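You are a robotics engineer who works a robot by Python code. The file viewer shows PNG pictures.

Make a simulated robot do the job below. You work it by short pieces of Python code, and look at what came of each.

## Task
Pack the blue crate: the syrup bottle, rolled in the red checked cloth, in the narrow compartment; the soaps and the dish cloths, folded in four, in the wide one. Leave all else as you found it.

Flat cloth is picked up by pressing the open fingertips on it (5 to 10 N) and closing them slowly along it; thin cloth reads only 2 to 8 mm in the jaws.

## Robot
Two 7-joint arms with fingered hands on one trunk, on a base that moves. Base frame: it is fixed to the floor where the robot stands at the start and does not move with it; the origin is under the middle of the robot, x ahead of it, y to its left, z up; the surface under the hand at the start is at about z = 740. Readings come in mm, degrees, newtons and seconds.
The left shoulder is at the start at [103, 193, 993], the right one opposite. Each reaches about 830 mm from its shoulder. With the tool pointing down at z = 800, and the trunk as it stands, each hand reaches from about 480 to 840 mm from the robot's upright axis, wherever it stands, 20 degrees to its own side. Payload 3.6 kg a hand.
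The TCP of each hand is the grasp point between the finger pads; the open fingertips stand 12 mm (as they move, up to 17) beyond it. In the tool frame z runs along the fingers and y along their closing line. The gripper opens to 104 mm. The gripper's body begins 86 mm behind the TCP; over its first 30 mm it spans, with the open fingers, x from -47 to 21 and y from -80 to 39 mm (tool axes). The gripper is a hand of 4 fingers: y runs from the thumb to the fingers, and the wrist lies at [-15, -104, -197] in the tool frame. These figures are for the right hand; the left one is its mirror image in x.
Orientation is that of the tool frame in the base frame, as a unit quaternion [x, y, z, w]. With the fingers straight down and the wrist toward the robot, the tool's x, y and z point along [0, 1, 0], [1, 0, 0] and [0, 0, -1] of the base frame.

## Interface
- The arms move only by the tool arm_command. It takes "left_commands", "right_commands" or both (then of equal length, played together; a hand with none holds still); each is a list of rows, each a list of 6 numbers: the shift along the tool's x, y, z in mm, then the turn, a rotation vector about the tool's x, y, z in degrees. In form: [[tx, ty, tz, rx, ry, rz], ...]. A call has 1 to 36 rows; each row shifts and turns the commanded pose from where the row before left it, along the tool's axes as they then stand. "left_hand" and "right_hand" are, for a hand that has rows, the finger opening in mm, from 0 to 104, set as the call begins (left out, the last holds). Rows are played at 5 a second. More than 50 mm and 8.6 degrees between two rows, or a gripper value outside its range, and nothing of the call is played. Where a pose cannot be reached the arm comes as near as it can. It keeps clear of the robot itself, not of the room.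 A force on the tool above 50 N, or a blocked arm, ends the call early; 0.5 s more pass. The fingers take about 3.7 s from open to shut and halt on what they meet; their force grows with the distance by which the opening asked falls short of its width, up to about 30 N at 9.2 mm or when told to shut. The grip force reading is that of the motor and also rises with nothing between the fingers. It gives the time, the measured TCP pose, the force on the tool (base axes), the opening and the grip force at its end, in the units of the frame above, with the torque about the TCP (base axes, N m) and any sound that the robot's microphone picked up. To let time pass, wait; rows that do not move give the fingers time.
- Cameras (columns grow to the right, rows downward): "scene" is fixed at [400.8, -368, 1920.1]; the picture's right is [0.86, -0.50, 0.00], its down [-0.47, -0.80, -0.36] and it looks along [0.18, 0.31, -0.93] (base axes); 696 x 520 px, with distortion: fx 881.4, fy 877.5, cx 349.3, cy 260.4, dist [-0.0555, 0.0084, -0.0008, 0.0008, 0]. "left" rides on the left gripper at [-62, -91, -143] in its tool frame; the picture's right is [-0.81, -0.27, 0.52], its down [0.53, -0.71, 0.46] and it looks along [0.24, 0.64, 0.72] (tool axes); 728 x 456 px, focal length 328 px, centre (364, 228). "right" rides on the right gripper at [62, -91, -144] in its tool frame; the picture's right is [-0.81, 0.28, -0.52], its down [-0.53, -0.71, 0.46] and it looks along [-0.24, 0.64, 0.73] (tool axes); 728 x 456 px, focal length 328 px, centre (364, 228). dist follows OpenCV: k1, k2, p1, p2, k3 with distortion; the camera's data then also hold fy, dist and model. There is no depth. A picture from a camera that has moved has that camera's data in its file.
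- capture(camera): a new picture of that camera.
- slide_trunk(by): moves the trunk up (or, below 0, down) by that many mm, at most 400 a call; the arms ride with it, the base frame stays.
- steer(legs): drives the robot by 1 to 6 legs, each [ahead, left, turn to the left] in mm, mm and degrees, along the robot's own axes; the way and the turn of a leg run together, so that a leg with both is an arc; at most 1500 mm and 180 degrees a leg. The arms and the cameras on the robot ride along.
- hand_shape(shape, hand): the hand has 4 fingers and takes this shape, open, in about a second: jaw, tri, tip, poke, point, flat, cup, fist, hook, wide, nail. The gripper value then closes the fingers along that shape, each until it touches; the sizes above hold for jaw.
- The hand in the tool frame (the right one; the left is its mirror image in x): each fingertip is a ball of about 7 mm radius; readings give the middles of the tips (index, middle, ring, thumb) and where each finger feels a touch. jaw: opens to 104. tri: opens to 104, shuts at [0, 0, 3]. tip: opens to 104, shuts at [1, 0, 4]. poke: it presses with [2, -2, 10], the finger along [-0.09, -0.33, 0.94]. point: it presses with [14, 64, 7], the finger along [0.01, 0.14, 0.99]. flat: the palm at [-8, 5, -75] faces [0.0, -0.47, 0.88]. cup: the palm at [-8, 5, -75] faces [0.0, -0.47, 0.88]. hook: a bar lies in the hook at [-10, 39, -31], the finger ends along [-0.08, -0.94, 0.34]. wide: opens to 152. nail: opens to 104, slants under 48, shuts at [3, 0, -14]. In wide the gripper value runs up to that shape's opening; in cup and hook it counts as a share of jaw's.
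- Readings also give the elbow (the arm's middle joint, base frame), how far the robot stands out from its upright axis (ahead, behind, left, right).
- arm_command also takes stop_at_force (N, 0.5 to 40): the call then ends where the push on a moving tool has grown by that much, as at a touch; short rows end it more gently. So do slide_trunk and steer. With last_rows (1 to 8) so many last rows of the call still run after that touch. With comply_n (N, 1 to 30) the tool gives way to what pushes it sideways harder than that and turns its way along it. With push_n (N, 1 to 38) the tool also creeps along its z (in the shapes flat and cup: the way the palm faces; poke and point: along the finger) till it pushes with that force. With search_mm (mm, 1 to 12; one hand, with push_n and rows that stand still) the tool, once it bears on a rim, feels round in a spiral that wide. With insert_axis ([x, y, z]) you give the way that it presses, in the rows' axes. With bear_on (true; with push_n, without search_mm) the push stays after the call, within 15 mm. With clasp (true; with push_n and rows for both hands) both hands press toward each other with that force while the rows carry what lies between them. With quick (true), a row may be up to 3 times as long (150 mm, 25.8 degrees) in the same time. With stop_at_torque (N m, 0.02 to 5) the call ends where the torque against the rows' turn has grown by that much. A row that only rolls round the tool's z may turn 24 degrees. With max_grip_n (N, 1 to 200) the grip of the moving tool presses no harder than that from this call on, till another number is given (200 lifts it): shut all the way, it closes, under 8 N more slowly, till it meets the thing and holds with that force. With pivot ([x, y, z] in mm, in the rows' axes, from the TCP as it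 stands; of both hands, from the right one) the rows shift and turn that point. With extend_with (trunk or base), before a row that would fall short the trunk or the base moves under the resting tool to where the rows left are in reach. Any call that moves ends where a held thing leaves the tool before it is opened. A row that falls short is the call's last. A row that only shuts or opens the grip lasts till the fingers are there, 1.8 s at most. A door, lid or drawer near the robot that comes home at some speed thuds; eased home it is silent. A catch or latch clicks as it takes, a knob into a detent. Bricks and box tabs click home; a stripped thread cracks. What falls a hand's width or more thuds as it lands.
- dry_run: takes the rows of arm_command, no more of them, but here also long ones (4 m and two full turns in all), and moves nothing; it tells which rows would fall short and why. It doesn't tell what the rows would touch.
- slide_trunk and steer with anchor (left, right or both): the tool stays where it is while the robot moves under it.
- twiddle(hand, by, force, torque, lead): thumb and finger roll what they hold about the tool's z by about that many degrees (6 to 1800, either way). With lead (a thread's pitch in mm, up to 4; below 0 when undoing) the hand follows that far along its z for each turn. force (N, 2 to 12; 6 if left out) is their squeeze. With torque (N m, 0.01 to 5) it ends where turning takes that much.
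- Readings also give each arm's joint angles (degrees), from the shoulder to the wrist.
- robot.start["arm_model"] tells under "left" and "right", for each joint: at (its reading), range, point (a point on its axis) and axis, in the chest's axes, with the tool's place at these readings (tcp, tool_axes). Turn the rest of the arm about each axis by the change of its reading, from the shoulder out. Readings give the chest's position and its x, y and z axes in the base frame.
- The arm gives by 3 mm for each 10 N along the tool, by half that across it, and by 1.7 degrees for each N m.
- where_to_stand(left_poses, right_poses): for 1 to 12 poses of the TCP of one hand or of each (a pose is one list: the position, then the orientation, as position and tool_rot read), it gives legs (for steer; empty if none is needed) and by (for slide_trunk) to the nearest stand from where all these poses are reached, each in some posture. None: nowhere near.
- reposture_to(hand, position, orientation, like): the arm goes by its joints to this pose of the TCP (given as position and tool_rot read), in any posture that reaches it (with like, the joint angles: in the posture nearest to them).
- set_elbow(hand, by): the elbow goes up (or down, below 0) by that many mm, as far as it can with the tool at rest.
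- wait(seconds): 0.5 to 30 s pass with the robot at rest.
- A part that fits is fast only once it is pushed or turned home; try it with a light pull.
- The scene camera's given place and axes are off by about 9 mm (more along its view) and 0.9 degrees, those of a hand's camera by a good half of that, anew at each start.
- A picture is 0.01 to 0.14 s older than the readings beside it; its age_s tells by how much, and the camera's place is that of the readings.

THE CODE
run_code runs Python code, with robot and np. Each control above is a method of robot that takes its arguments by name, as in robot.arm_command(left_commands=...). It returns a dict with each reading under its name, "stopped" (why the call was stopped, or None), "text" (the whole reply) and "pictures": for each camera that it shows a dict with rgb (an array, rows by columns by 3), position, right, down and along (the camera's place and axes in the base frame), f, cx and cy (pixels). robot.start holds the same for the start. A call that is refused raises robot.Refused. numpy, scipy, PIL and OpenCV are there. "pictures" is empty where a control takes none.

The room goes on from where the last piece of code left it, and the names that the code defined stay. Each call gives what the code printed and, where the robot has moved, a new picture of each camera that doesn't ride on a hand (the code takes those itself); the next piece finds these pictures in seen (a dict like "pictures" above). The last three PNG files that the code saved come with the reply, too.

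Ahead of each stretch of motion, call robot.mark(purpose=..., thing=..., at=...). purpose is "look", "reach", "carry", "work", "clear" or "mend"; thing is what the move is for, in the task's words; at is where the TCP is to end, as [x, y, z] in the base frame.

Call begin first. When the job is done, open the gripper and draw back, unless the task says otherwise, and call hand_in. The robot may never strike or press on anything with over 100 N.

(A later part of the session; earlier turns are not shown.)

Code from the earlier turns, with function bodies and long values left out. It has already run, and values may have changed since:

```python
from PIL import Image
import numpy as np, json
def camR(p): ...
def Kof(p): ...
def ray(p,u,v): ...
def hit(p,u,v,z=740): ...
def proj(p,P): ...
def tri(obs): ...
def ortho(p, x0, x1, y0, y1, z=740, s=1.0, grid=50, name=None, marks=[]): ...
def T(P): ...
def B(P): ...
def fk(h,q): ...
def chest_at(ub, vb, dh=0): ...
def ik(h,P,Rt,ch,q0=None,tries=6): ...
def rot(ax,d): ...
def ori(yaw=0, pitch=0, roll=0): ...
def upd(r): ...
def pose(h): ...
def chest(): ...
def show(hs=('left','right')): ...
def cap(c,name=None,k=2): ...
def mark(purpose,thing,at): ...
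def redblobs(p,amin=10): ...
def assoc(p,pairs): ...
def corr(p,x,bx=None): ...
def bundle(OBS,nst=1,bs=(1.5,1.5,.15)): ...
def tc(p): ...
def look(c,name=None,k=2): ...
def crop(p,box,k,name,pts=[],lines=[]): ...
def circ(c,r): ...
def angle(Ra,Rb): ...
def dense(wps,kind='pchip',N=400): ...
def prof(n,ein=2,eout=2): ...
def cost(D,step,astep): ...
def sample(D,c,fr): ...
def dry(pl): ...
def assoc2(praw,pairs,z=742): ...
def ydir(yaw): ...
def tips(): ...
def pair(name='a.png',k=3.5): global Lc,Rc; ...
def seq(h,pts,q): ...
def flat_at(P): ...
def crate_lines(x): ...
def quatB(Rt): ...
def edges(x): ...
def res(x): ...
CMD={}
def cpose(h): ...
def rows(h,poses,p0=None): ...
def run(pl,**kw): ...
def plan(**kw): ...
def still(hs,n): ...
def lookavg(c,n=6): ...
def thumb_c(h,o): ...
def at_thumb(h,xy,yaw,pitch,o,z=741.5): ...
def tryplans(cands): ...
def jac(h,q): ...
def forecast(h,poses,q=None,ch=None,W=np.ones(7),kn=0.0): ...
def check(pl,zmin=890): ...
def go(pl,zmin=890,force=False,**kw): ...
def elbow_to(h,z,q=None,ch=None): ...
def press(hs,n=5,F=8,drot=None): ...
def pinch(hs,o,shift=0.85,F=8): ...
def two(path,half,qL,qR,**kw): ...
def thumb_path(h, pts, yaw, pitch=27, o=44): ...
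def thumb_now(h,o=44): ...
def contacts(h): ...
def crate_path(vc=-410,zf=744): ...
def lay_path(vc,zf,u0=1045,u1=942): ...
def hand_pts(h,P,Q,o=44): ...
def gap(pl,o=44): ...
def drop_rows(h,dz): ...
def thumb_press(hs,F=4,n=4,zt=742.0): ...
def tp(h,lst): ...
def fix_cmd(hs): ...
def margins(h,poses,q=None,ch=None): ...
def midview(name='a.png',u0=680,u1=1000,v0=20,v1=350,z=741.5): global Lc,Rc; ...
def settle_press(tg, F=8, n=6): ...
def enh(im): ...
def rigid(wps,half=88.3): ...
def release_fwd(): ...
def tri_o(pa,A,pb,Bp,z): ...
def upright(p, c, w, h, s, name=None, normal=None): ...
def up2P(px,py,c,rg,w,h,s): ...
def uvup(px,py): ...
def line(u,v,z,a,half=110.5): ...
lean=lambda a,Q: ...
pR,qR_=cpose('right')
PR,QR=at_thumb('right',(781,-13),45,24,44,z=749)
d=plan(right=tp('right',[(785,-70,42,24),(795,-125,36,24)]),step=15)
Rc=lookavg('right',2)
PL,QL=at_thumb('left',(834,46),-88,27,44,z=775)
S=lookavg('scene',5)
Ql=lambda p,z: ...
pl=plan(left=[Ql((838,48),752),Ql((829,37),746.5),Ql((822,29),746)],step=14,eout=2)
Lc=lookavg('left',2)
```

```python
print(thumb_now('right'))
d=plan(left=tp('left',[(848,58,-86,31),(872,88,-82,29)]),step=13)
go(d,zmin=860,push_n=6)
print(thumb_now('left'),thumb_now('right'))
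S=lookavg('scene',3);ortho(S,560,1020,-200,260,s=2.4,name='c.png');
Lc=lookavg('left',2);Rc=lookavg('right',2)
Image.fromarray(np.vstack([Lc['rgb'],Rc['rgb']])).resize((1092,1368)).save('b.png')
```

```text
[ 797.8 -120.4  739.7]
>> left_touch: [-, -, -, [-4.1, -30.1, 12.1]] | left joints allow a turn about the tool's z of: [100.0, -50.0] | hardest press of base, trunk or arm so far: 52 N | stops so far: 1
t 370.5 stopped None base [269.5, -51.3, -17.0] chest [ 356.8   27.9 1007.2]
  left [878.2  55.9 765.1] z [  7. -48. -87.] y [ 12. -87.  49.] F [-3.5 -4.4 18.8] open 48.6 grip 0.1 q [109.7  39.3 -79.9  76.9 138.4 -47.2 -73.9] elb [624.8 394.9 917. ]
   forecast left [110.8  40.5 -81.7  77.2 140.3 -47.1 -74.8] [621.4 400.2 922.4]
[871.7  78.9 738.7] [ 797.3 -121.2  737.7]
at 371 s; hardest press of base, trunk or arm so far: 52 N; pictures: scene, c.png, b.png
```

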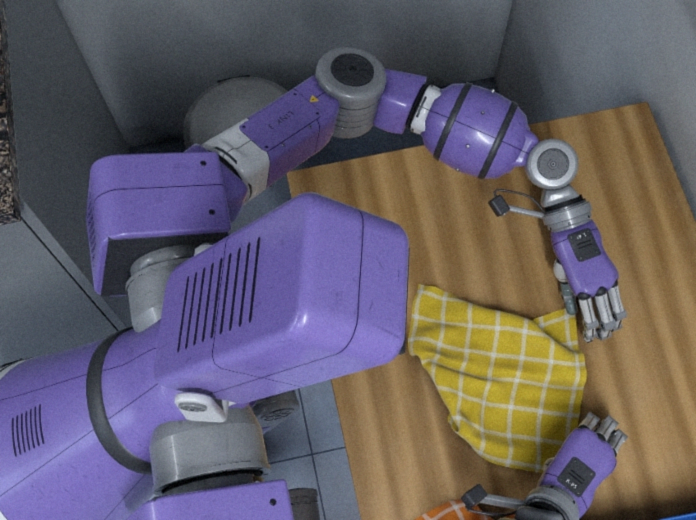

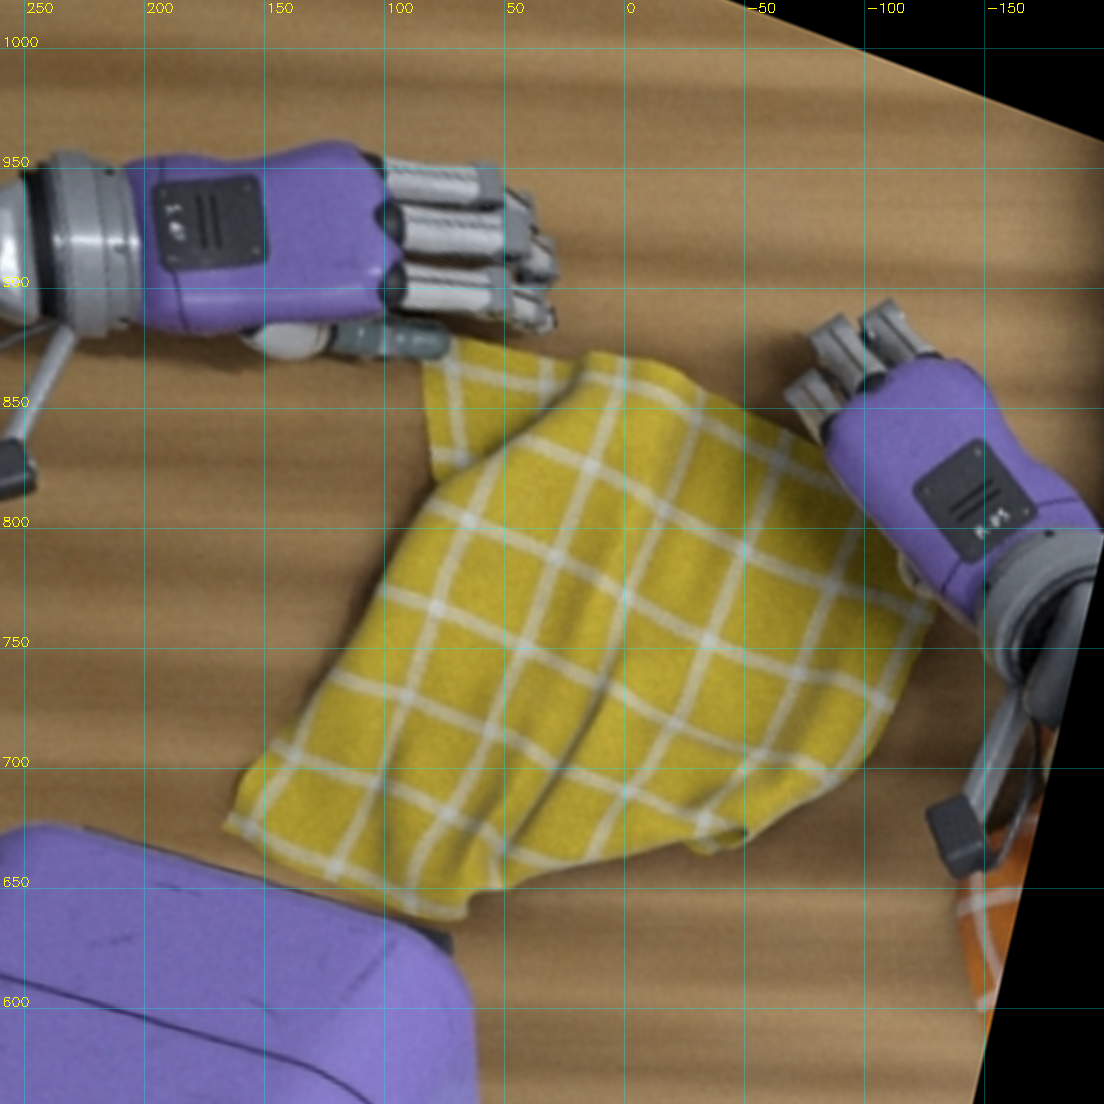

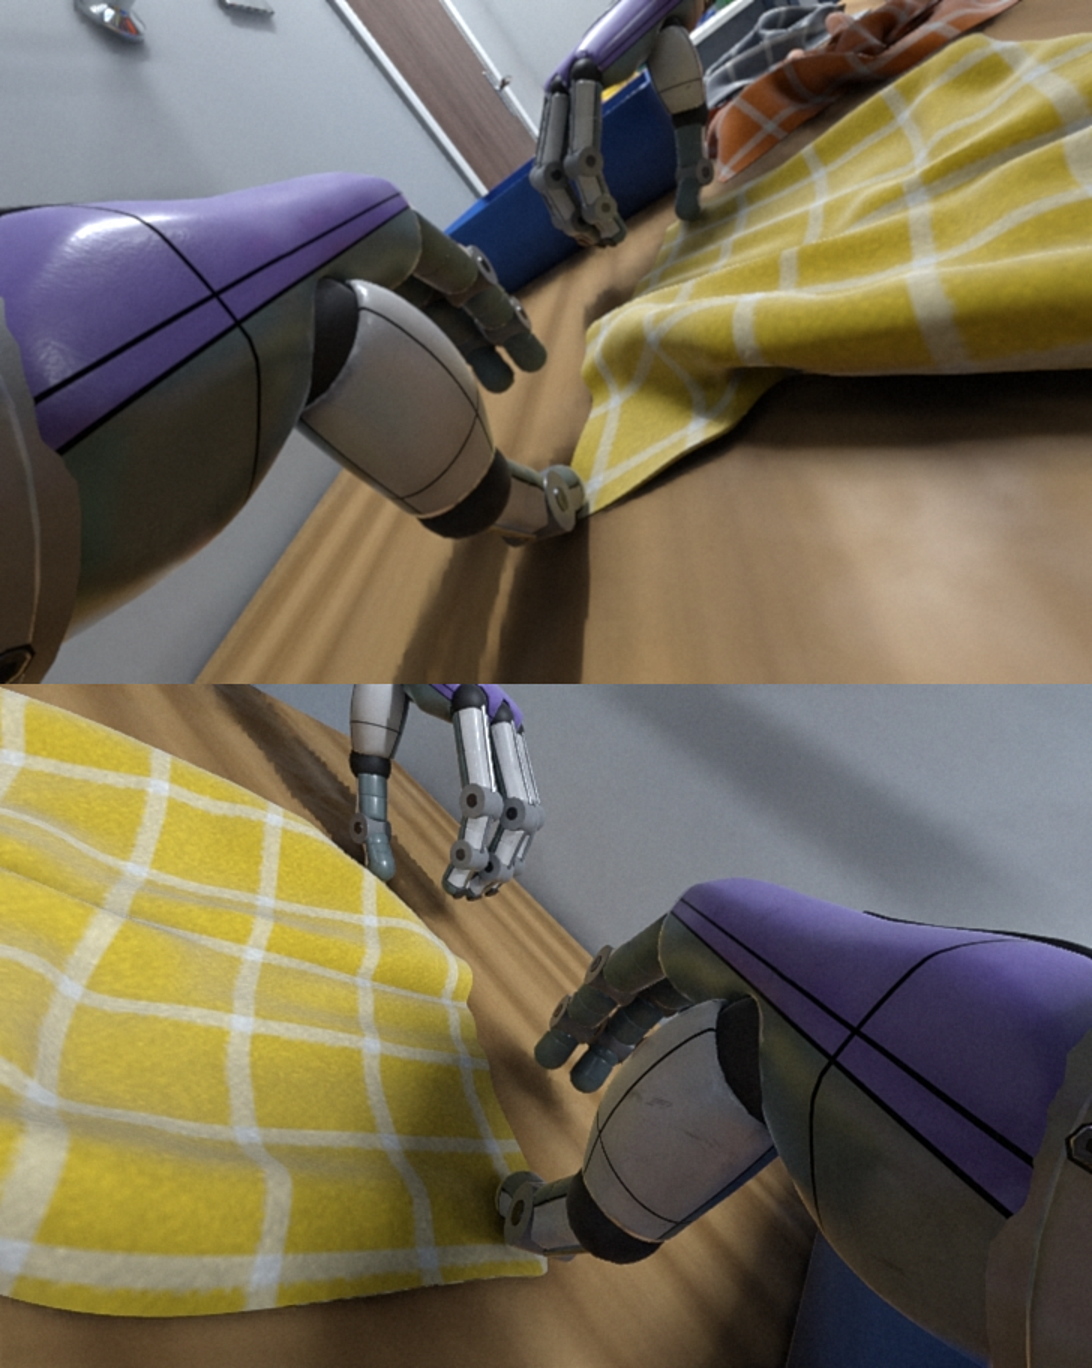

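```python
S=lookavg('scene',4); Lc=lookavg('left',3); Rc=lookavg('right',3)
ortho(S,500,1100,-300,350,z=742,s=1.5,name='a.png',marks=[thumb_now('left'),thumb_now('right')])
Image.fromarray(np.hstack([ortho(Lc,600,1000,-200,220,z=742,s=2,marks=[thumb_now('left'),thumb_now('right')]),ortho(Rc,600,1000,-200,220,z=742,s=2,marks=[thumb_now('left'),thumb_now('right')])])).save('b.png')
Image.fromarray(np.hstack([Lc['rgb'],Rc['rgb']])).save('c.png')
show()
```

```text
t 370.5 stopped None base [269.5, -51.3, -17.0] chest [ 356.8   27.9 1007.2]
  left [878.2  55.9 765.1] z [  7. -48. -87.] y [ 12. -87.  49.] F [-3.5 -4.4 18.8] open 48.6 grip 0.1 q [109.7  39.3 -79.9  76.9 138.4 -47.2 -73.9] elb [624.8 394.9 917. ]
  right [ 820.  -108.7  762.1] z [ 33.  25. -91.] y [73. 54. 42.] F [ 1.2  1.4 12.2] open 46.9 grip 0.0 q [102.6  68.2 -80.2 123.6  38.1 -28.2  42.4] elb [ 502.9 -444.4  937. ]
at 371 s; hardest press of base, trunk or arm so far: 52 N; pictures: a.png, b.png, c.png
```

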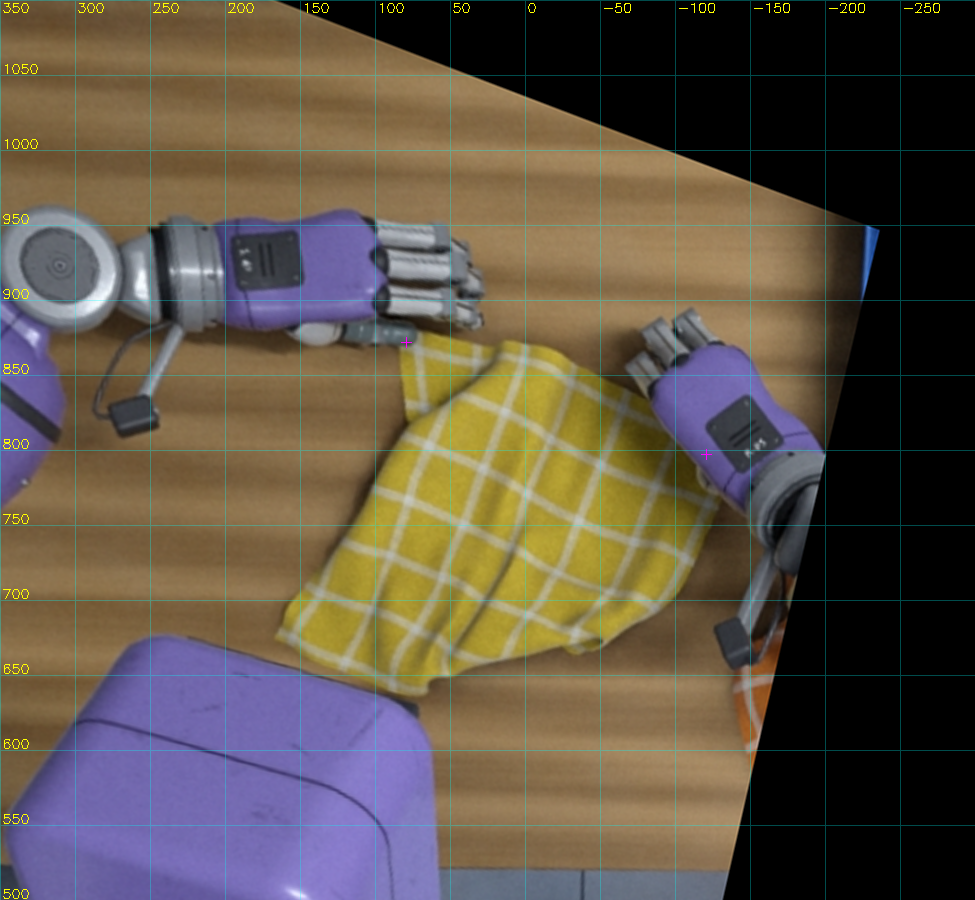

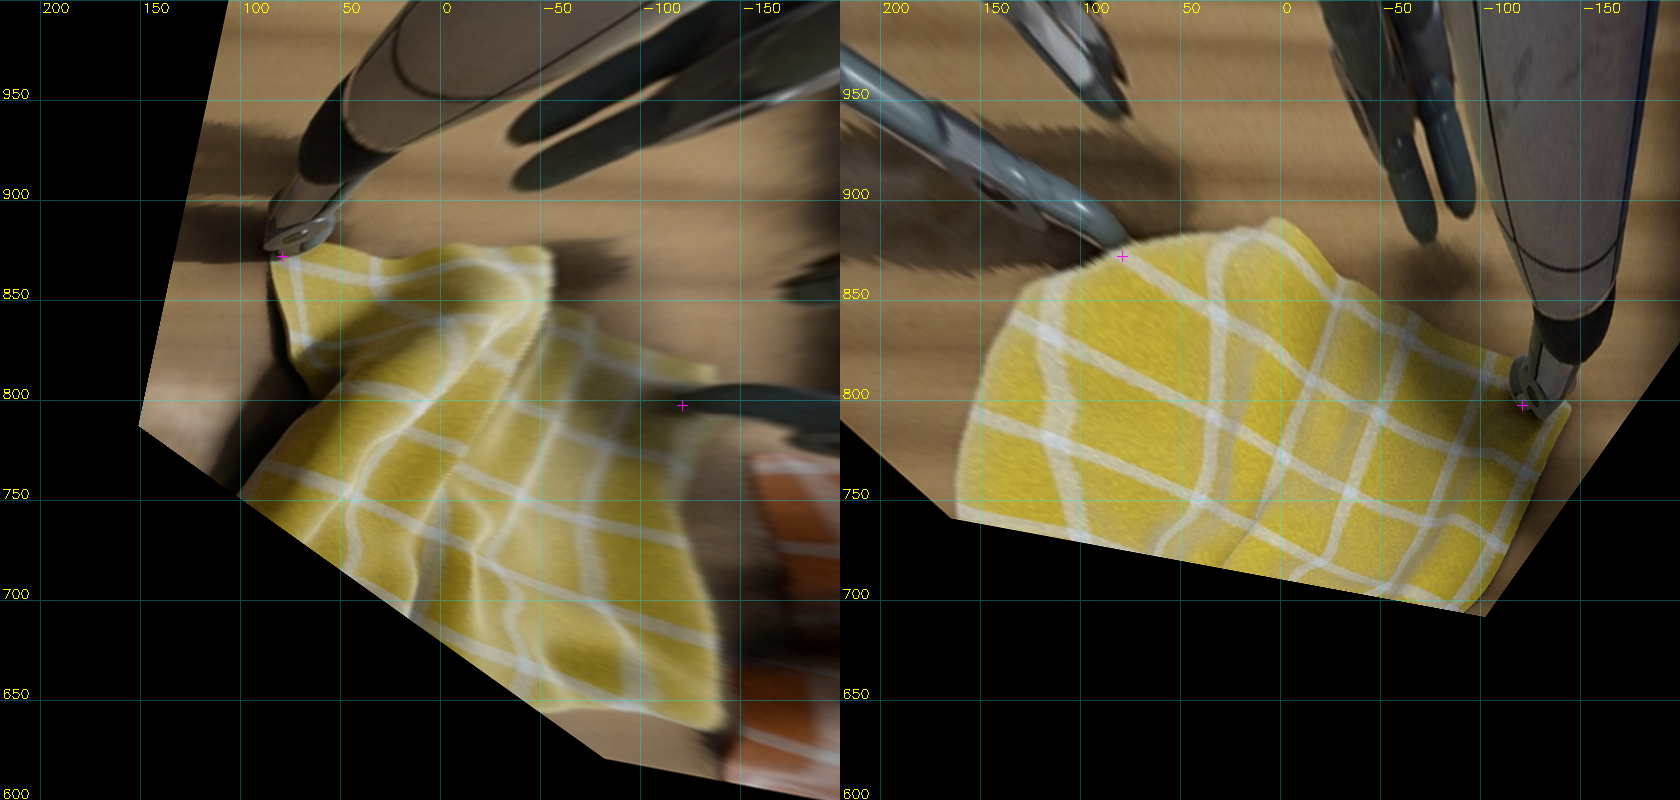

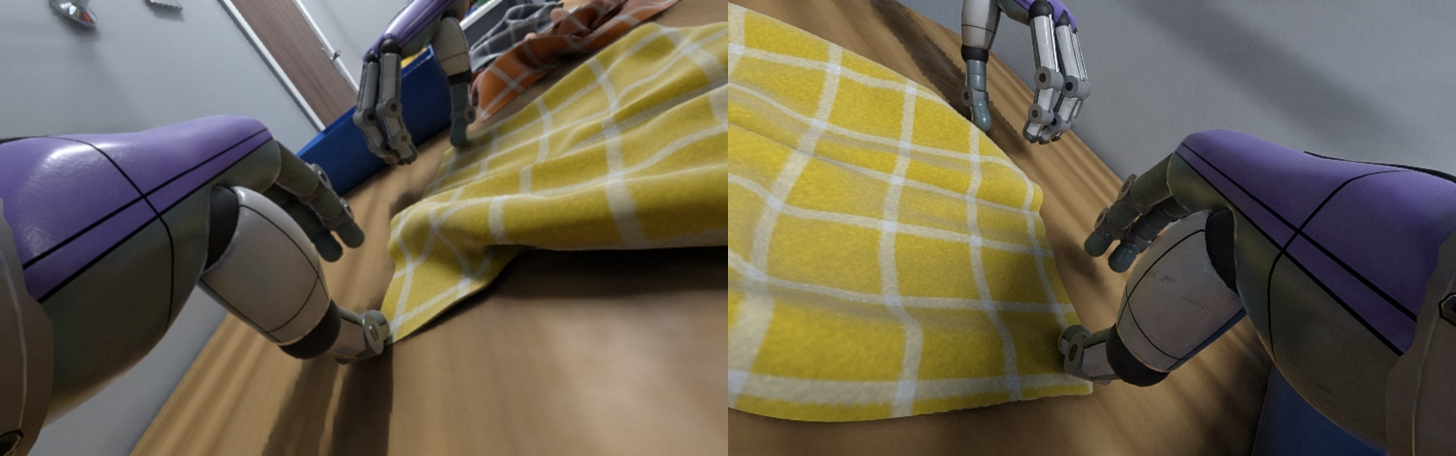

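```python
print(thumb_now('left'),thumb_now('right'),CMD.keys())
tips()
crop(Lc,300,220,540,400,4,'a.png') if False else None
```

```text
[871.7  78.9 738.7] [ 797.3 -121.2  737.7] dict_keys([])
[[-6.1, 30.1, 3.8], [11.2, 29.6, 4.1], [26.6, 28.8, 0.4], [-0.1, -27.1, 3.0]] [[5.9, 28.9, 3.3], [-10.9, 29.1, 4.1], [-27.9, 28.6, 0.2], [0.0, -28.1, 0.7]]
at 371 s; hardest press of base, trunk or arm so far: 52 N; pictures: none, as the robot has not moved
```

```python
fix_cmd(['left','right'])
mark('mend','yellow dish cloth',at_thumb('left',(863,70),-82,29,44)[0])
pl=plan(left=[at_thumb('left',(870.5,78),-82,29,44,z=749),at_thumb('left',(864,71),-82,29,44,z=750),at_thumb('left',(863,70),-82,29,44,z=744)],n=4,ein=1,eout=1)
go(pl,zmin=860)
thumb_press(['left'],F=6,n=4)
Lc=lookavg('left',2); S=lookavg('scene',2)
ortho(S,600,1000,-200,220,z=742,s=2,name='a.png',marks=[thumb_now('left'),thumb_now('right')])
crop(Lc,(250,160,600,420),3,'b.png',pts=[thumb_now('left')]);
```

```text
>> right_touch: [-, -, -, [4.5, -31.3, 11.3]] | left joints allow a turn about the tool's z of: [120.0, -50.0] | hardest press of base, trunk or arm so far: 52 N | stops so far: 1
t 371.8 stopped None base [269.6, -51.3, -17.0] chest [ 357.9   28.5 1007. ]
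  left [870.9  53.6 765.8] z [  7. -47. -88.] y [ 12. -87.  48.] F [0.7 1.2 4. ] open 50.5 grip 0.1 q [109.9  40.5 -80.3  80.5 136.2 -45.1 -70.7] elb [621.2 400.1 919. ]
   forecast left [110.5  40.1 -81.   80.5 137.3 -44.6 -70.9] [621.5 397.7 921.7]
t 373.1 stopped None base [269.5, -51.3, -17.0] chest [ 357.6   28.5 1007.1]
  left [869.9  51.1 764.5] z [  7. -48. -88.] y [ 13. -87.  48.] F [-2.3  0.2  6.4] open 43.1 grip 0.1 q [109.5  40.3 -80.1  80.4 136.4 -45.  -70.8] elb [621.5 399.1 917. ]
[array([862.9,  74.1, 738.3])]
at 373 s; hardest press of base, trunk or arm so far: 52 N; pictures: scene, a.png, b.png
```

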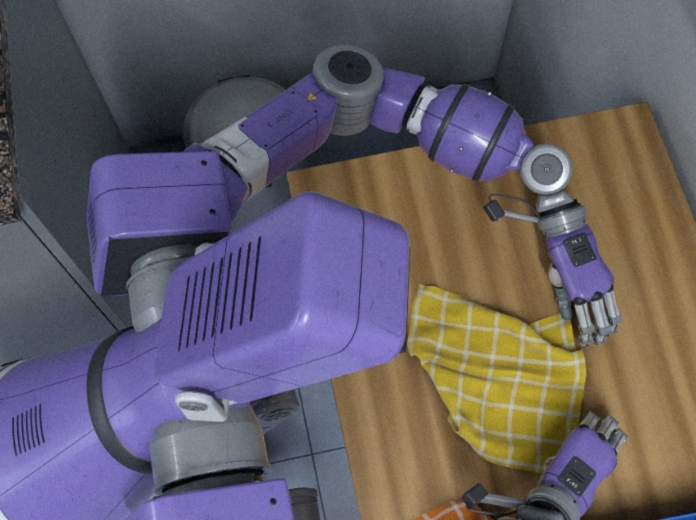

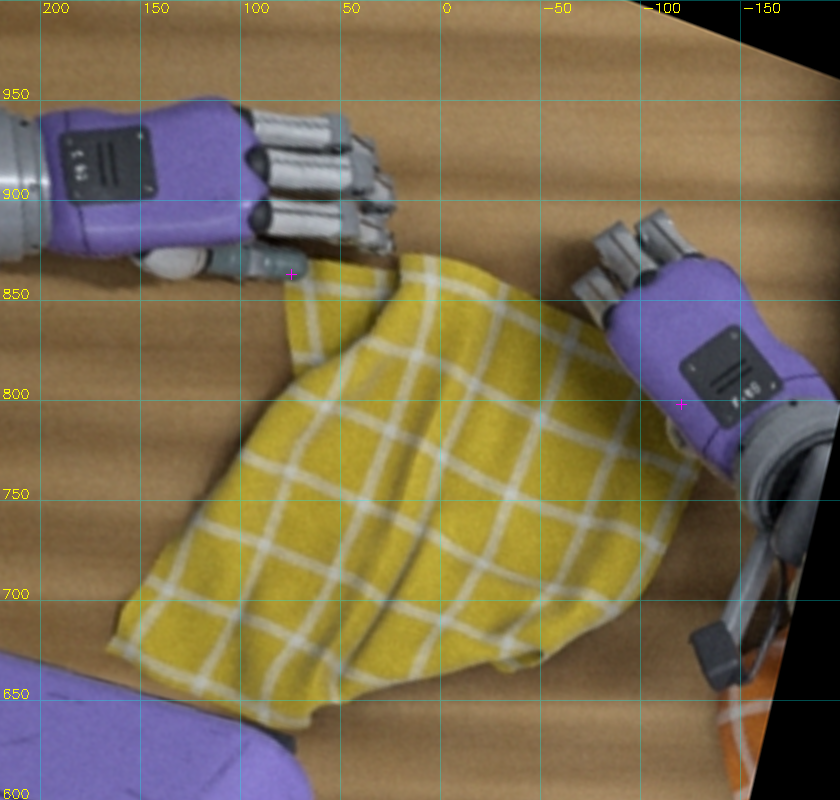

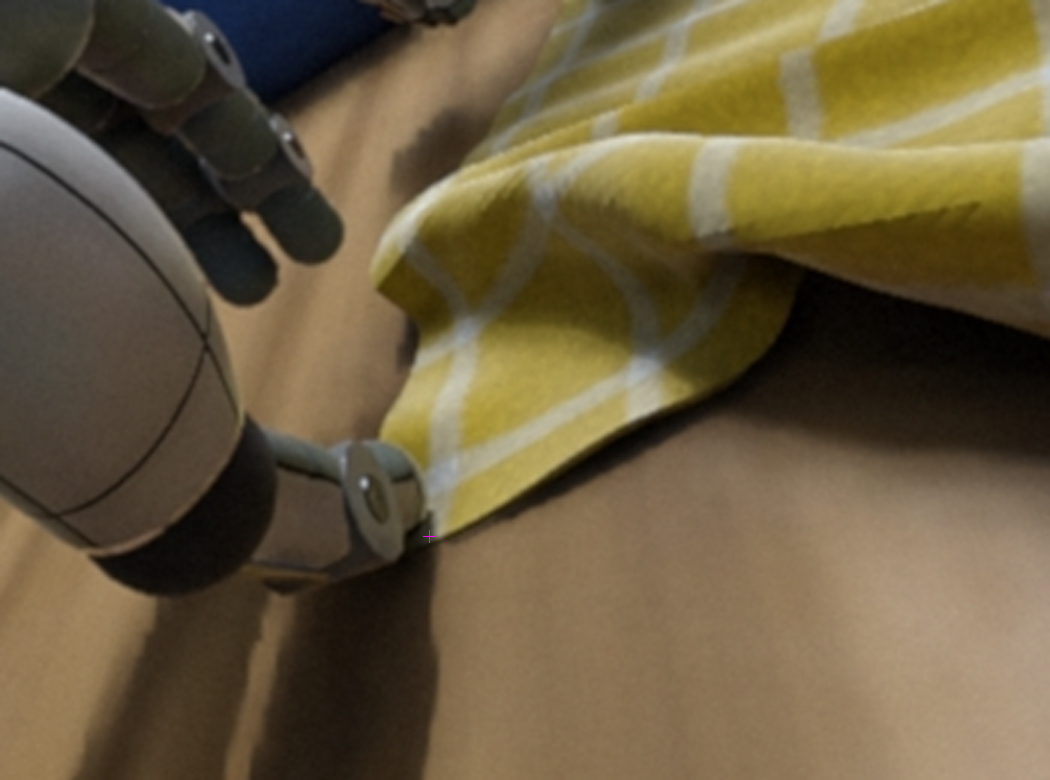

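```python
fix_cmd(['left'])
mark('mend','yellow dish cloth',at_thumb('left',(856,62),-82,29,44)[0])
P=[at_thumb('left',(863,74),-82,29,44,z=750),at_thumb('left',(863,74),-82,29,44,z=760),at_thumb('left',(860,68),-82,29,44,z=761),at_thumb('left',(857,62),-82,29,44,z=757),at_thumb('left',(857,62),-82,29,44,z=750)]
go({'left':P},zmin=860)
Lc=lookavg('left',2); S=lookavg('scene',2)
ortho(S,750,950,-50,150,z=742,s=4,name='a.png',marks=[thumb_now('left'),thumb_now('right')])
crop(Lc,(250,160,600,420),3,'b.png',pts=[thumb_now('left'),[*thumb_now('left')[:2],741]]); print(thumb_now('left'))
```

```text
>> right_touch: [-, -, -, [3.8, -32.0, 12.4]] | left joints allow a turn about the tool's z of: [120.0, -30.0] | hardest press of base, trunk or arm so far: 52 N | stops so far: 1
t 374.6 stopped None base [269.6, -51.3, -17.0] chest [ 358.2   28.6 1007. ]
  left [864.2  40.5 774.3] z [  7. -48. -88.] y [ 12. -87.  48.] F [-0.3  0.3 -1.1] open 45.8 grip 0.0 q [109.9  40.3 -79.6  83.  134.3 -43.8 -68.1] elb [622.4 399.4 919. ]
   forecast left [110.9  40.3 -80.9  83.1 135.4 -43.1 -68.1] [621.9 399.3 923. ]
[857.7  63.6 748. ]
at 375 s; hardest press of base, trunk or arm so far: 52 N; pictures: scene, a.png, b.png
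```

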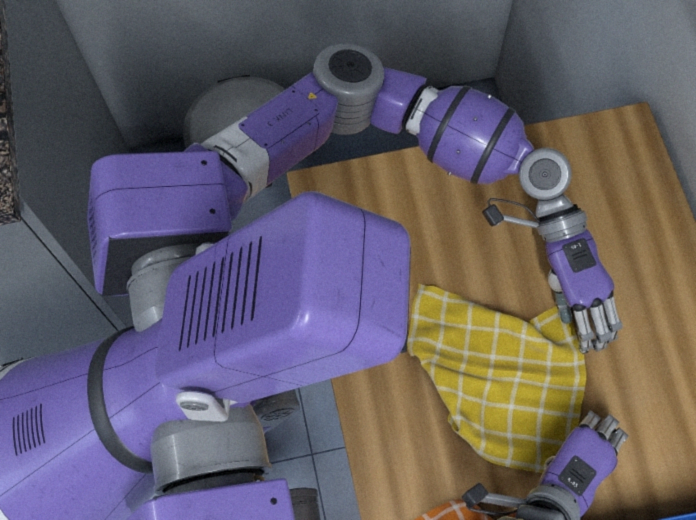

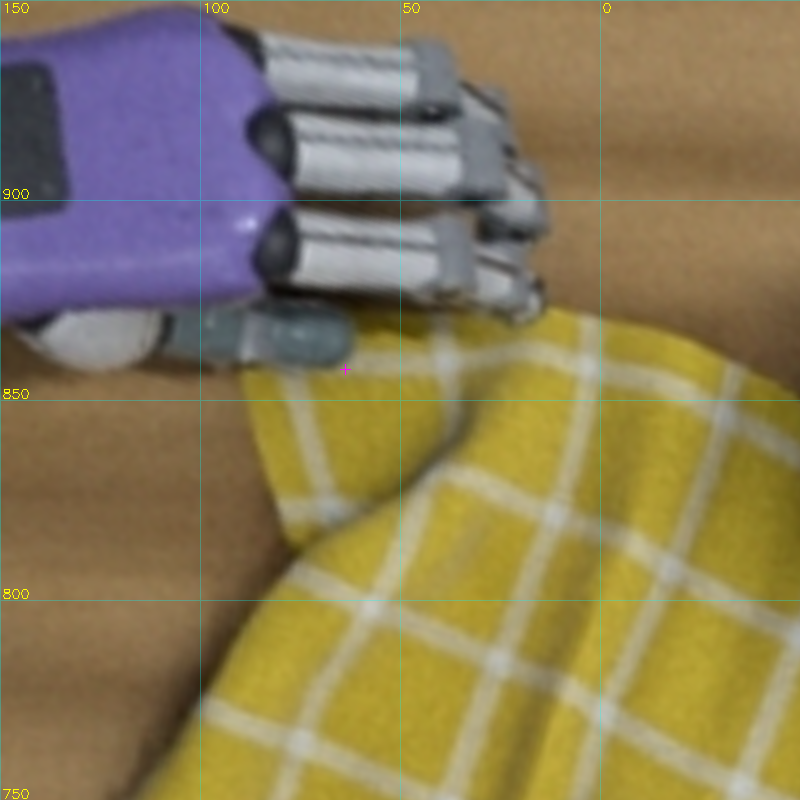

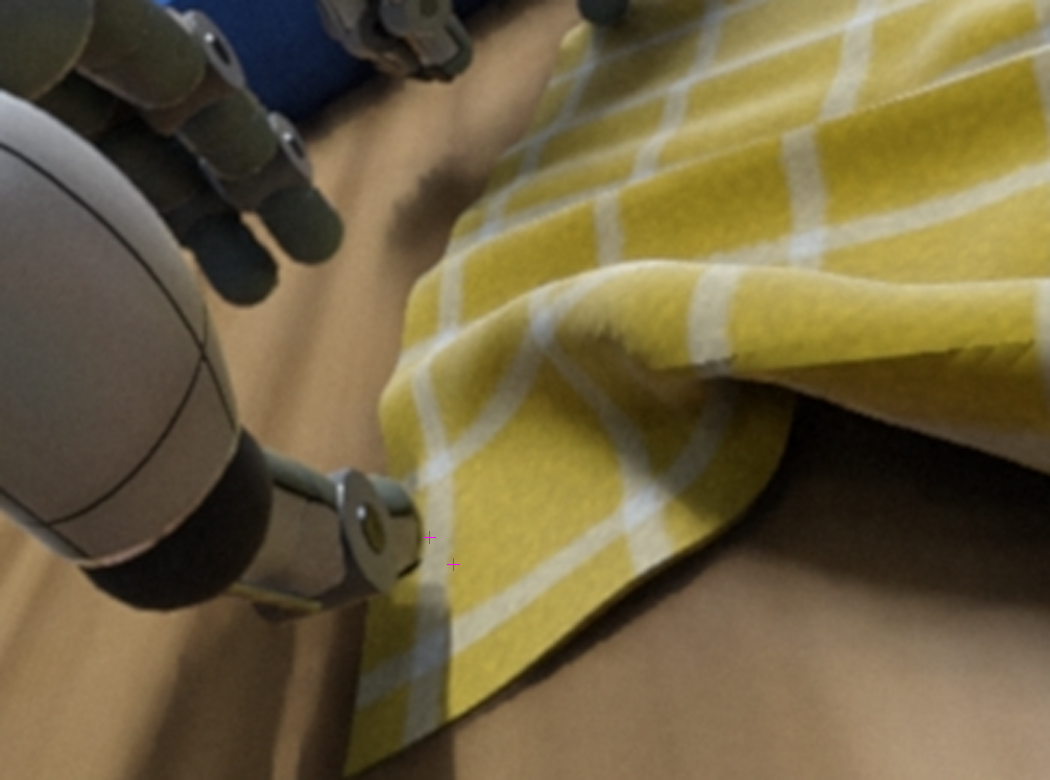

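```python
go({'left':[at_thumb('left',(856,70),-82,29,44,z=747),at_thumb('left',(855,72),-82,29,44,z=744)]},zmin=860)
thumb_press(['left'],F=6,n=4)
Lc=lookavg('left',2);Rc=lookavg('right',2)
Image.fromarray(np.hstack([crop(Lc,(250,160,600,420),2,None,pts=[thumb_now('left')]),crop(Rc,(180,190,530,450),2,None,pts=[thumb_now('right')])])).save('b.png')
S=lookavg('scene',2)
ortho(S,600,1000,-200,220,z=742,s=2,name='a.png',marks=[thumb_now('left'),thumb_now('right')]);
```

```text
>> right_touch: [-, -, -, [4.4, -32.8, 10.8]] | left joints allow a turn about the tool's z of: [120.0, -30.0] | hardest press of base, trunk or arm so far: 52 N | stops so far: 1
t 375.5 stopped None base [269.6, -51.3, -17.0] chest [ 358.2   28.5 1007. ]
  left [862.2  50.3 768.5] z [  7. -48. -88.] y [ 12. -87.  48.] F [-0.4  0.4 -0.9] open 45.8 grip 0.0 q [108.7  41.4 -78.8  83.2 134.6 -44.5 -69.4] elb [616.8 404.  916. ]
   forecast left [109.1  41.5 -79.2  83.5 134.8 -44.1 -68.8] [616.7 404.9 917.2]
t 376.8 stopped None base [269.5, -51.3, -17.0] chest [ 357.7   28.4 1007.1]
  left [862.5  47.2 765.5] z [  7. -48. -88.] y [ 11. -87.  48.] F [0.6 0.5 3.1] open 44.3 grip 0.1 q [108.4  40.9 -78.8  82.9 134.2 -44.2 -69.5] elb [618.4 402.4 914. ]
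[array([856. ,  70.3, 739.2])]
at 377 s; hardest press of base, trunk or arm so far: 52 N; pictures: scene, b.png, a.png
```

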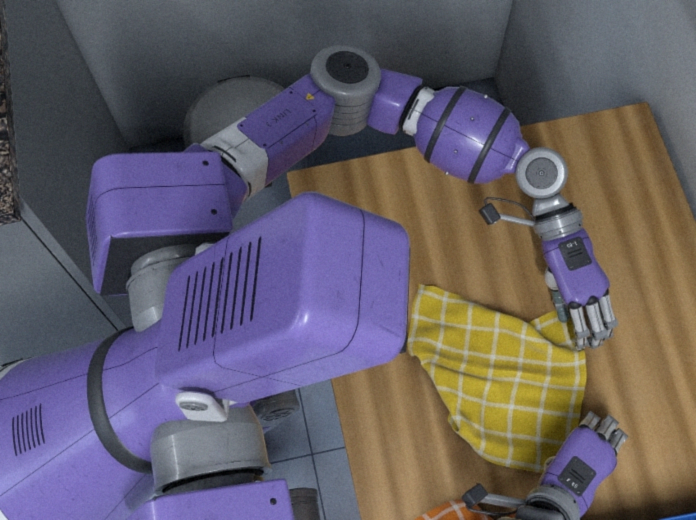

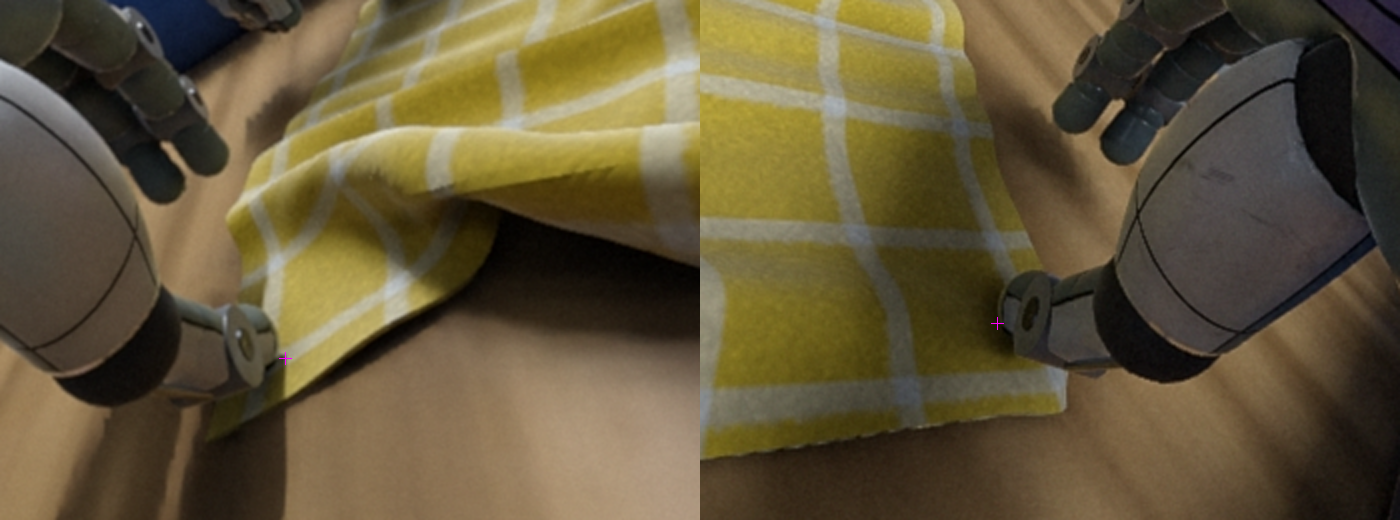

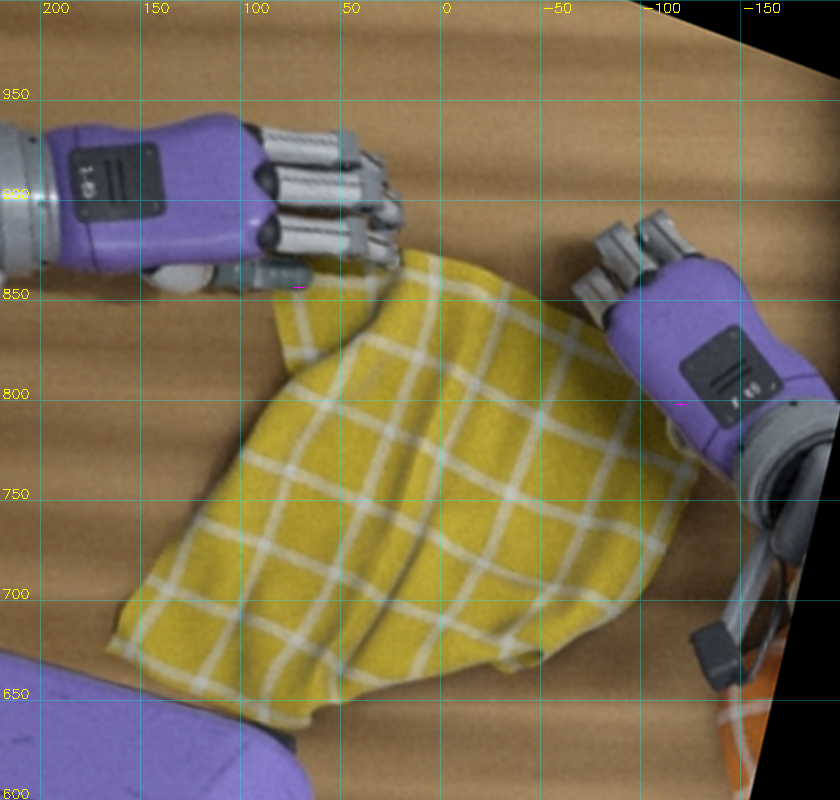

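```python
fix_cmd(['left','right'])
Lw=[(879,87,-80,29),(912,118,-74,29),(945,160,-66,29)]
Rw=[(800,-117,36,24),(858,-95,34,26),(938,-60,30,27)]
print([np.hypot(a[0]-b[0],a[1]-b[1]).round() for a,b in zip(Lw,Rw)])
pl=plan(left=tp('left',Lw),right=tp('right',Rw),step=16)
print(len(pl['left']), gap(pl))
for a,b in zip(pl['left'],pl['right']):
    tl=a[0]+a[1]@thumb_c('left',44); tr=b[0]+b[1]@thumb_c('right',44); print(tl.round(),tr.round(),np.linalg.norm(tl-tr).round())
print(check(pl,860))
```

```text
[np.float64(219.0), np.float64(220.0), np.float64(220.0)]
12 [102, 101, 104, 109, 113, 117, 121, 126, 131, 136, 140, 142]
[860.  72. 739.] [ 800. -117.  739.] 199.0
[867.  77. 739.] [ 808. -111.  740.] 197.0
[877.  85. 739.] [ 823. -106.  740.] 199.0
[887.  93. 739.] [ 838. -102.  740.] 201.0
[896. 102. 739.] [853. -97. 740.] 204.0
[905. 111. 739.] [867. -91. 740.] 206.0
[914. 120. 739.] [881. -85. 740.] 208.0
[922. 130. 739.] [896. -79. 740.] 211.0
[930. 139. 739.] [910. -73. 740.] 213.0
[938. 150. 739.] [924. -67. 740.] 217.0
[943. 157. 739.] [933. -62. 740.] 219.0
[945. 160. 739.] [938. -60. 740.] 220.0
{'left': (array([109. ,  40.4, -75.4,  63.8, 136.9, -46.1, -72.2]), array([619.9, 400. , 917.6]), array([895.5, 316.7, 887.4])), 'right': (array([107.3,  43. , -79.1,  94.7,  37.3, -30.7,  42.5]), array([ 604.6, -357.7,  912.2]), array([ 810.2, -154.9,  893.4]))}
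at 377 s; hardest press of base, trunk or arm so far: 52 N; pictures: none, as the robot has not moved
```

```python
from scipy.interpolate import PchipInterpolator as PC
def yp_now(h):
    P,Q=cpose(h); y=Q[:,1]; z=Q[:,2]
    yaw=np.degrees(np.arctan2(y[1],y[0])); pitch=np.degrees(np.arcsin(y[2])); return yaw,pitch
def drag2(Lw=None,Rw=None,step=16,ein=2,eout=2):
    W={}; Z={}
    for h,w in (('left',Lw),('right',Rw)):
        if w is None: continue
        P,Q=cpose(h); t=P+Q@thumb_c(h,44); Z[h]=t[2]
        W[h]=np.array([[t[0],t[1],*yp_now(h)]]+[list(x) for x in w],float)
    seg=np.max([np.maximum(np.linalg.norm(np.diff(w[:,:2],axis=0),axis=1)/step,np.abs(np.diff(w[:,2:],axis=0)).max(1)/5) for w in W.values()],0)
    s=np.r_[0,np.cumsum(seg)]; n=1
    while prof(n,ein,eout)[1]<s[-1]: n+=1
    fr=np.array(prof(n,ein,eout)[0])*s[-1]
    return {h:[at_thumb(h,x[:2],x[2],x[3],44,z=Z[h]) for x in PC(s,w)(fr)] for h,w in W.items()}
def dists(pl): return [round(float(np.linalg.norm((a[0]+a[1]@thumb_c('left',44))-(b[0]+b[1]@thumb_c('right',44))))) for a,b in zip(pl['left'],pl['right'])]
print(yp_now('left'),yp_now('right'))
pl=drag2(Lw,Rw); print(len(pl['left']),dists(pl),gap(pl))
mark('mend','yellow dish cloth',pl['left'][-1][0])
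go(pl,zmin=860,push_n=6)
S=lookavg('scene',2); Lc=lookavg('left',2);Rc=lookavg('right',2)
ortho(S,600,1050,-200,280,z=742,s=2,name='a.png',marks=[thumb_now('left'),thumb_now('right')])
Image.fromarray(np.hstack([Lc['rgb'],Rc['rgb']])).save('c.png')
```

```text
(np.float64(-82.5029269297789), np.float64(28.896693187760214)) (np.float64(36.332176506205094), np.float64(24.394236862419156))
14 [202, 210, 219, 224, 224, 221, 220, 220, 220, 220, 220, 220, 220, 220] [105, 113, 123, 128, 130, 129, 129, 131, 133, 135, 137, 139, 141, 142]
>> left_touch: [-, -, -, [-3.4, -33.1, 11.9]] | left joints allow a turn about the tool's z of: [30.0, -30.0] | right joints allow a turn about the tool's z of: [180.0, -10.0] | hardest press of base, trunk or arm so far: 52 N | stops so far: 1
t 380.1 stopped None base [269.6, -51.3, -17.0] chest [ 357.8   27.7 1007. ]
  left [957.5 135.9 766. ] z [ 19. -45. -87.] y [ 36. -80.  49.] F [-1.8 -2.9 13.2] open 53.0 grip 0.0 q [107.5  39.6 -72.2  63.6 134.  -47.3 -70.5] elb [621.1 396.9 911. ]
  right [955.1 -56.7 766.4] z [ 39.  23. -89.] y [77. 45. 45.] F [0.1 0.1 0.8] open 44.5 grip 0.1 q [105.8  44.3 -76.8  96.4  38.4 -31.9  40.5] elb [ 600.5 -363.3  908. ]
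   forecast left [108.9  40.3 -75.4  63.7 136.9 -46.1 -72.3] [619.9 399.8 917.2]
   forecast right [106.8  42.9 -79.1  94.4  36.6 -30.3  42.8] [ 604.2 -357.1  909.7]
at 381 s; hardest press of base, trunk or arm so far: 52 N; pictures: scene, a.png, c.png
```

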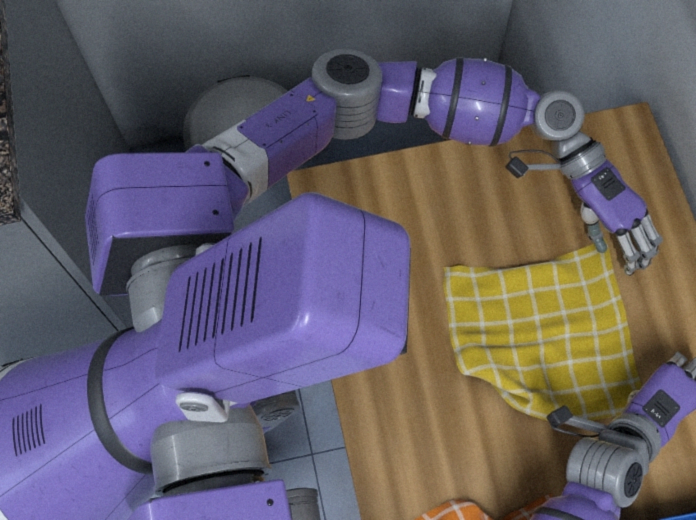

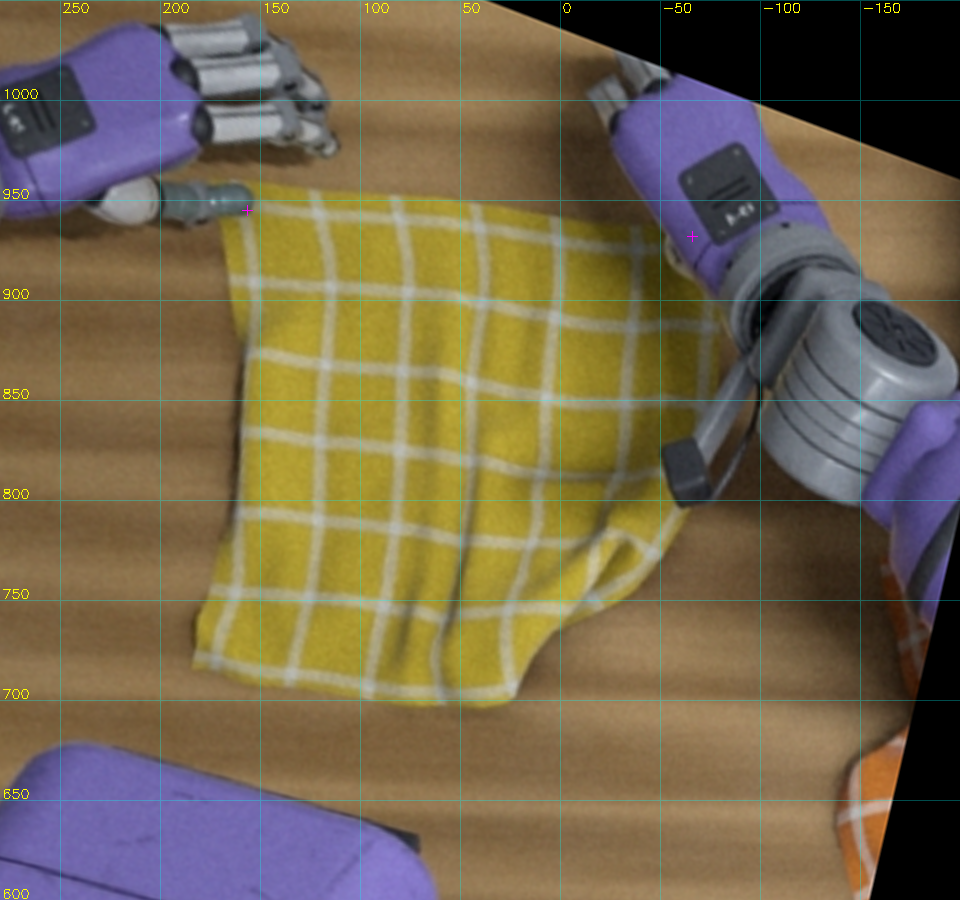

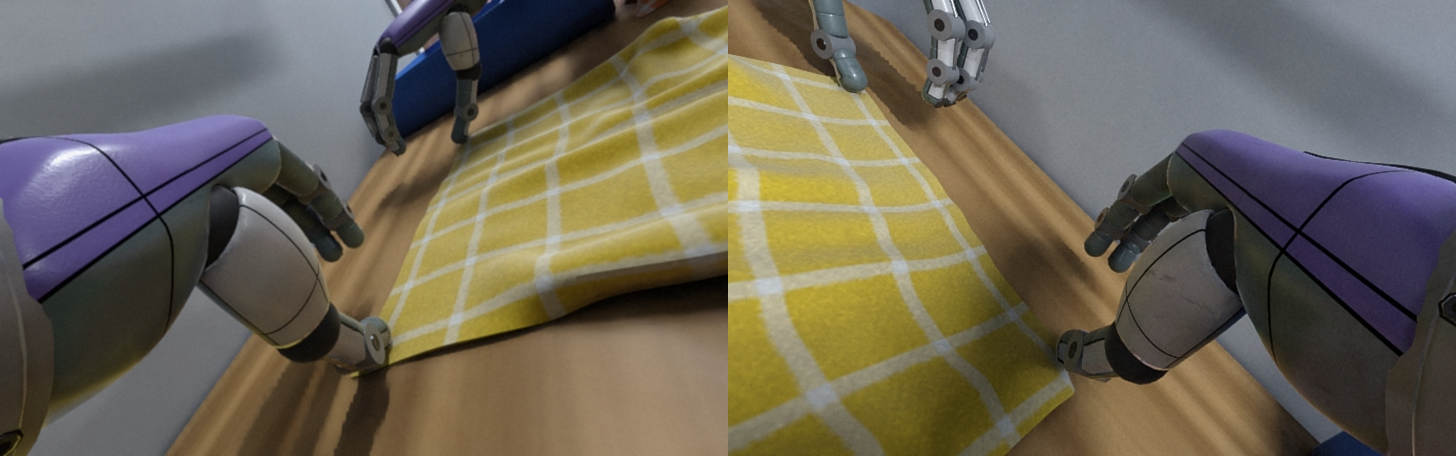

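```python
fix_cmd(['left','right'])
print(thumb_now('left'),thumb_now('right'))
Image.fromarray(np.hstack([ortho(Lc,850,1000,-120,200,z=741.5,s=2.5),ortho(Rc,850,1000,-120,200,z=741.5,s=2.5)])).save('b.png')
yw=-6
c=np.array([915,42]); half=97
tgt=rigid([(c[0],c[1],763,yw,-0.3)],half)
print(tgt['left'][0][0],tgt['right'][0][0])
PL,QL=cpose('left');PR,QR=cpose('right')
wl=[(PL+[0,-2,14],QL),([942,137,792],ori(-36,14)),tgt['left'][0]]
wr=[(PR+[0,1,14],QR),([932,-56,790],ori(12,12)),tgt['right'][0]]
pl=plan(left=wl,right=wr,step=30,astep=7.5); print(len(pl['left']),gap(pl))
print(check(pl,860))
# forecast the whole hang and lay
seq=rigid([(900,42,800,yw,0),(850,42,900,-3,8),(770,42,985,0,12),(790,42,950,0,8),(860,42,850,0,0),(950,42,765,0,-5)],half-1)
p2=plan(left=seq['left'],right=seq['right'],step=40,start={h:pl[h][-1] for h in pl})
for h in pl:
    F=forecast(h,pl[h]+p2[h])
    for f in F[::3]: print(h,f[0],f[1])
```

```text
[944.5 156.  739.7] [932.  -66.2 741.1]
[925.1 138.5 763. ] [904.9 -54.5 763. ]
12 [140, 139, 141, 143, 147, 150, 154, 134, 110, 88, 76, 70]
{'left': (array([ 139.9,   35.1, -113.1,   93.5,   64.4,  -53. ,   65.7]), array([ 642.9,  376.2, 1038.7]), array([823.9, 164.2, 960.8])), 'right': (array([113.6,  30.8, -76.4,  96.8,  44. , -83.9,  69. ]), array([ 646.7, -302. ,  930. ]), array([800.3, -58.6, 960.8]))}
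left [108.2  39.6 -72.5  64.1 133.7 -47.  -69.5] [621.4 396.2 915. ]
left [122.9  46.5 -92.6  82.8 113.3 -28.4 -29.7] [610.8 424.9 971.7]
left [ 140.2   43.3 -113.2   94.3   71.1  -29.8   34.9] [ 618.1  413.4 1034.8]
left [ 140.4   37.5 -112.9   95.    63.3  -48.2   60.2] [ 636.   387.2 1039.7]
left [ 141.3   35.8 -112.7   95.    65.2  -54.2   65.7] [ 640.   379.1 1044.9]
left [ 152.2   41.9 -109.6  110.    65.6  -63.6   72.5] [ 608.5  406.9 1087.8]
left [ 164.5   46.9 -104.2  125.3   70.5  -75.9   81. ] [ 568.4  427.5 1127.6]
left [ 163.1   46.  -105.   124.5   72.9  -76.5   81.6] [ 574.5  423.9 1124.2]
left [ 150.7   39.8 -110.4  108.4   69.1  -66.6   75.2] [ 617.1  397.6 1083.8]
left [ 140.2   30.5 -111.7   84.9   72.5  -57.7   63.3] [ 654.   353.8 1043. ]
right [106.7  44.3 -76.9  96.7  39.4 -32.5  40.2] [ 599.8 -364.   911.7]
right [110.2  41.9 -75.8 100.2  39.3 -49.5  47.6] [ 612.5 -353.5  923.9]
right [113.5  37.  -75.9 100.4  41.1 -67.7  56.3] [ 630.8 -331.6  934.1]
right [114.   32.2 -76.3  97.9  43.2 -80.6  65.7] [ 643.9 -308.9  933. ]
right [114.5  31.1 -75.8  98.2  44.9 -85.5  69.3] [ 647.  -303.7  935. ]
right [121.7  34.5 -71.3 111.1  49.1 -95.2  71.9] [ 643.7 -320.3  973.1]
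right [ 130.2   36.7  -64.2  124.2   57.3 -105.4   75.3] [ 636.6 -332.  1016.7]
right [ 127.4   37.1  -64.9  121.9   58.7 -103.2   73.1] [ 636.5 -333.4 1003.4]
right [119.4  34.3 -71.  105.9  53.  -91.   64.6] [ 643.2 -319.4  962.5]
right [115.8  26.5 -74.   82.6  51.7 -79.2  53.7] [ 658.5 -280.7  940. ]
at 381 s; hardest press of base, trunk or arm so far: 52 N; pictures: b.png
```

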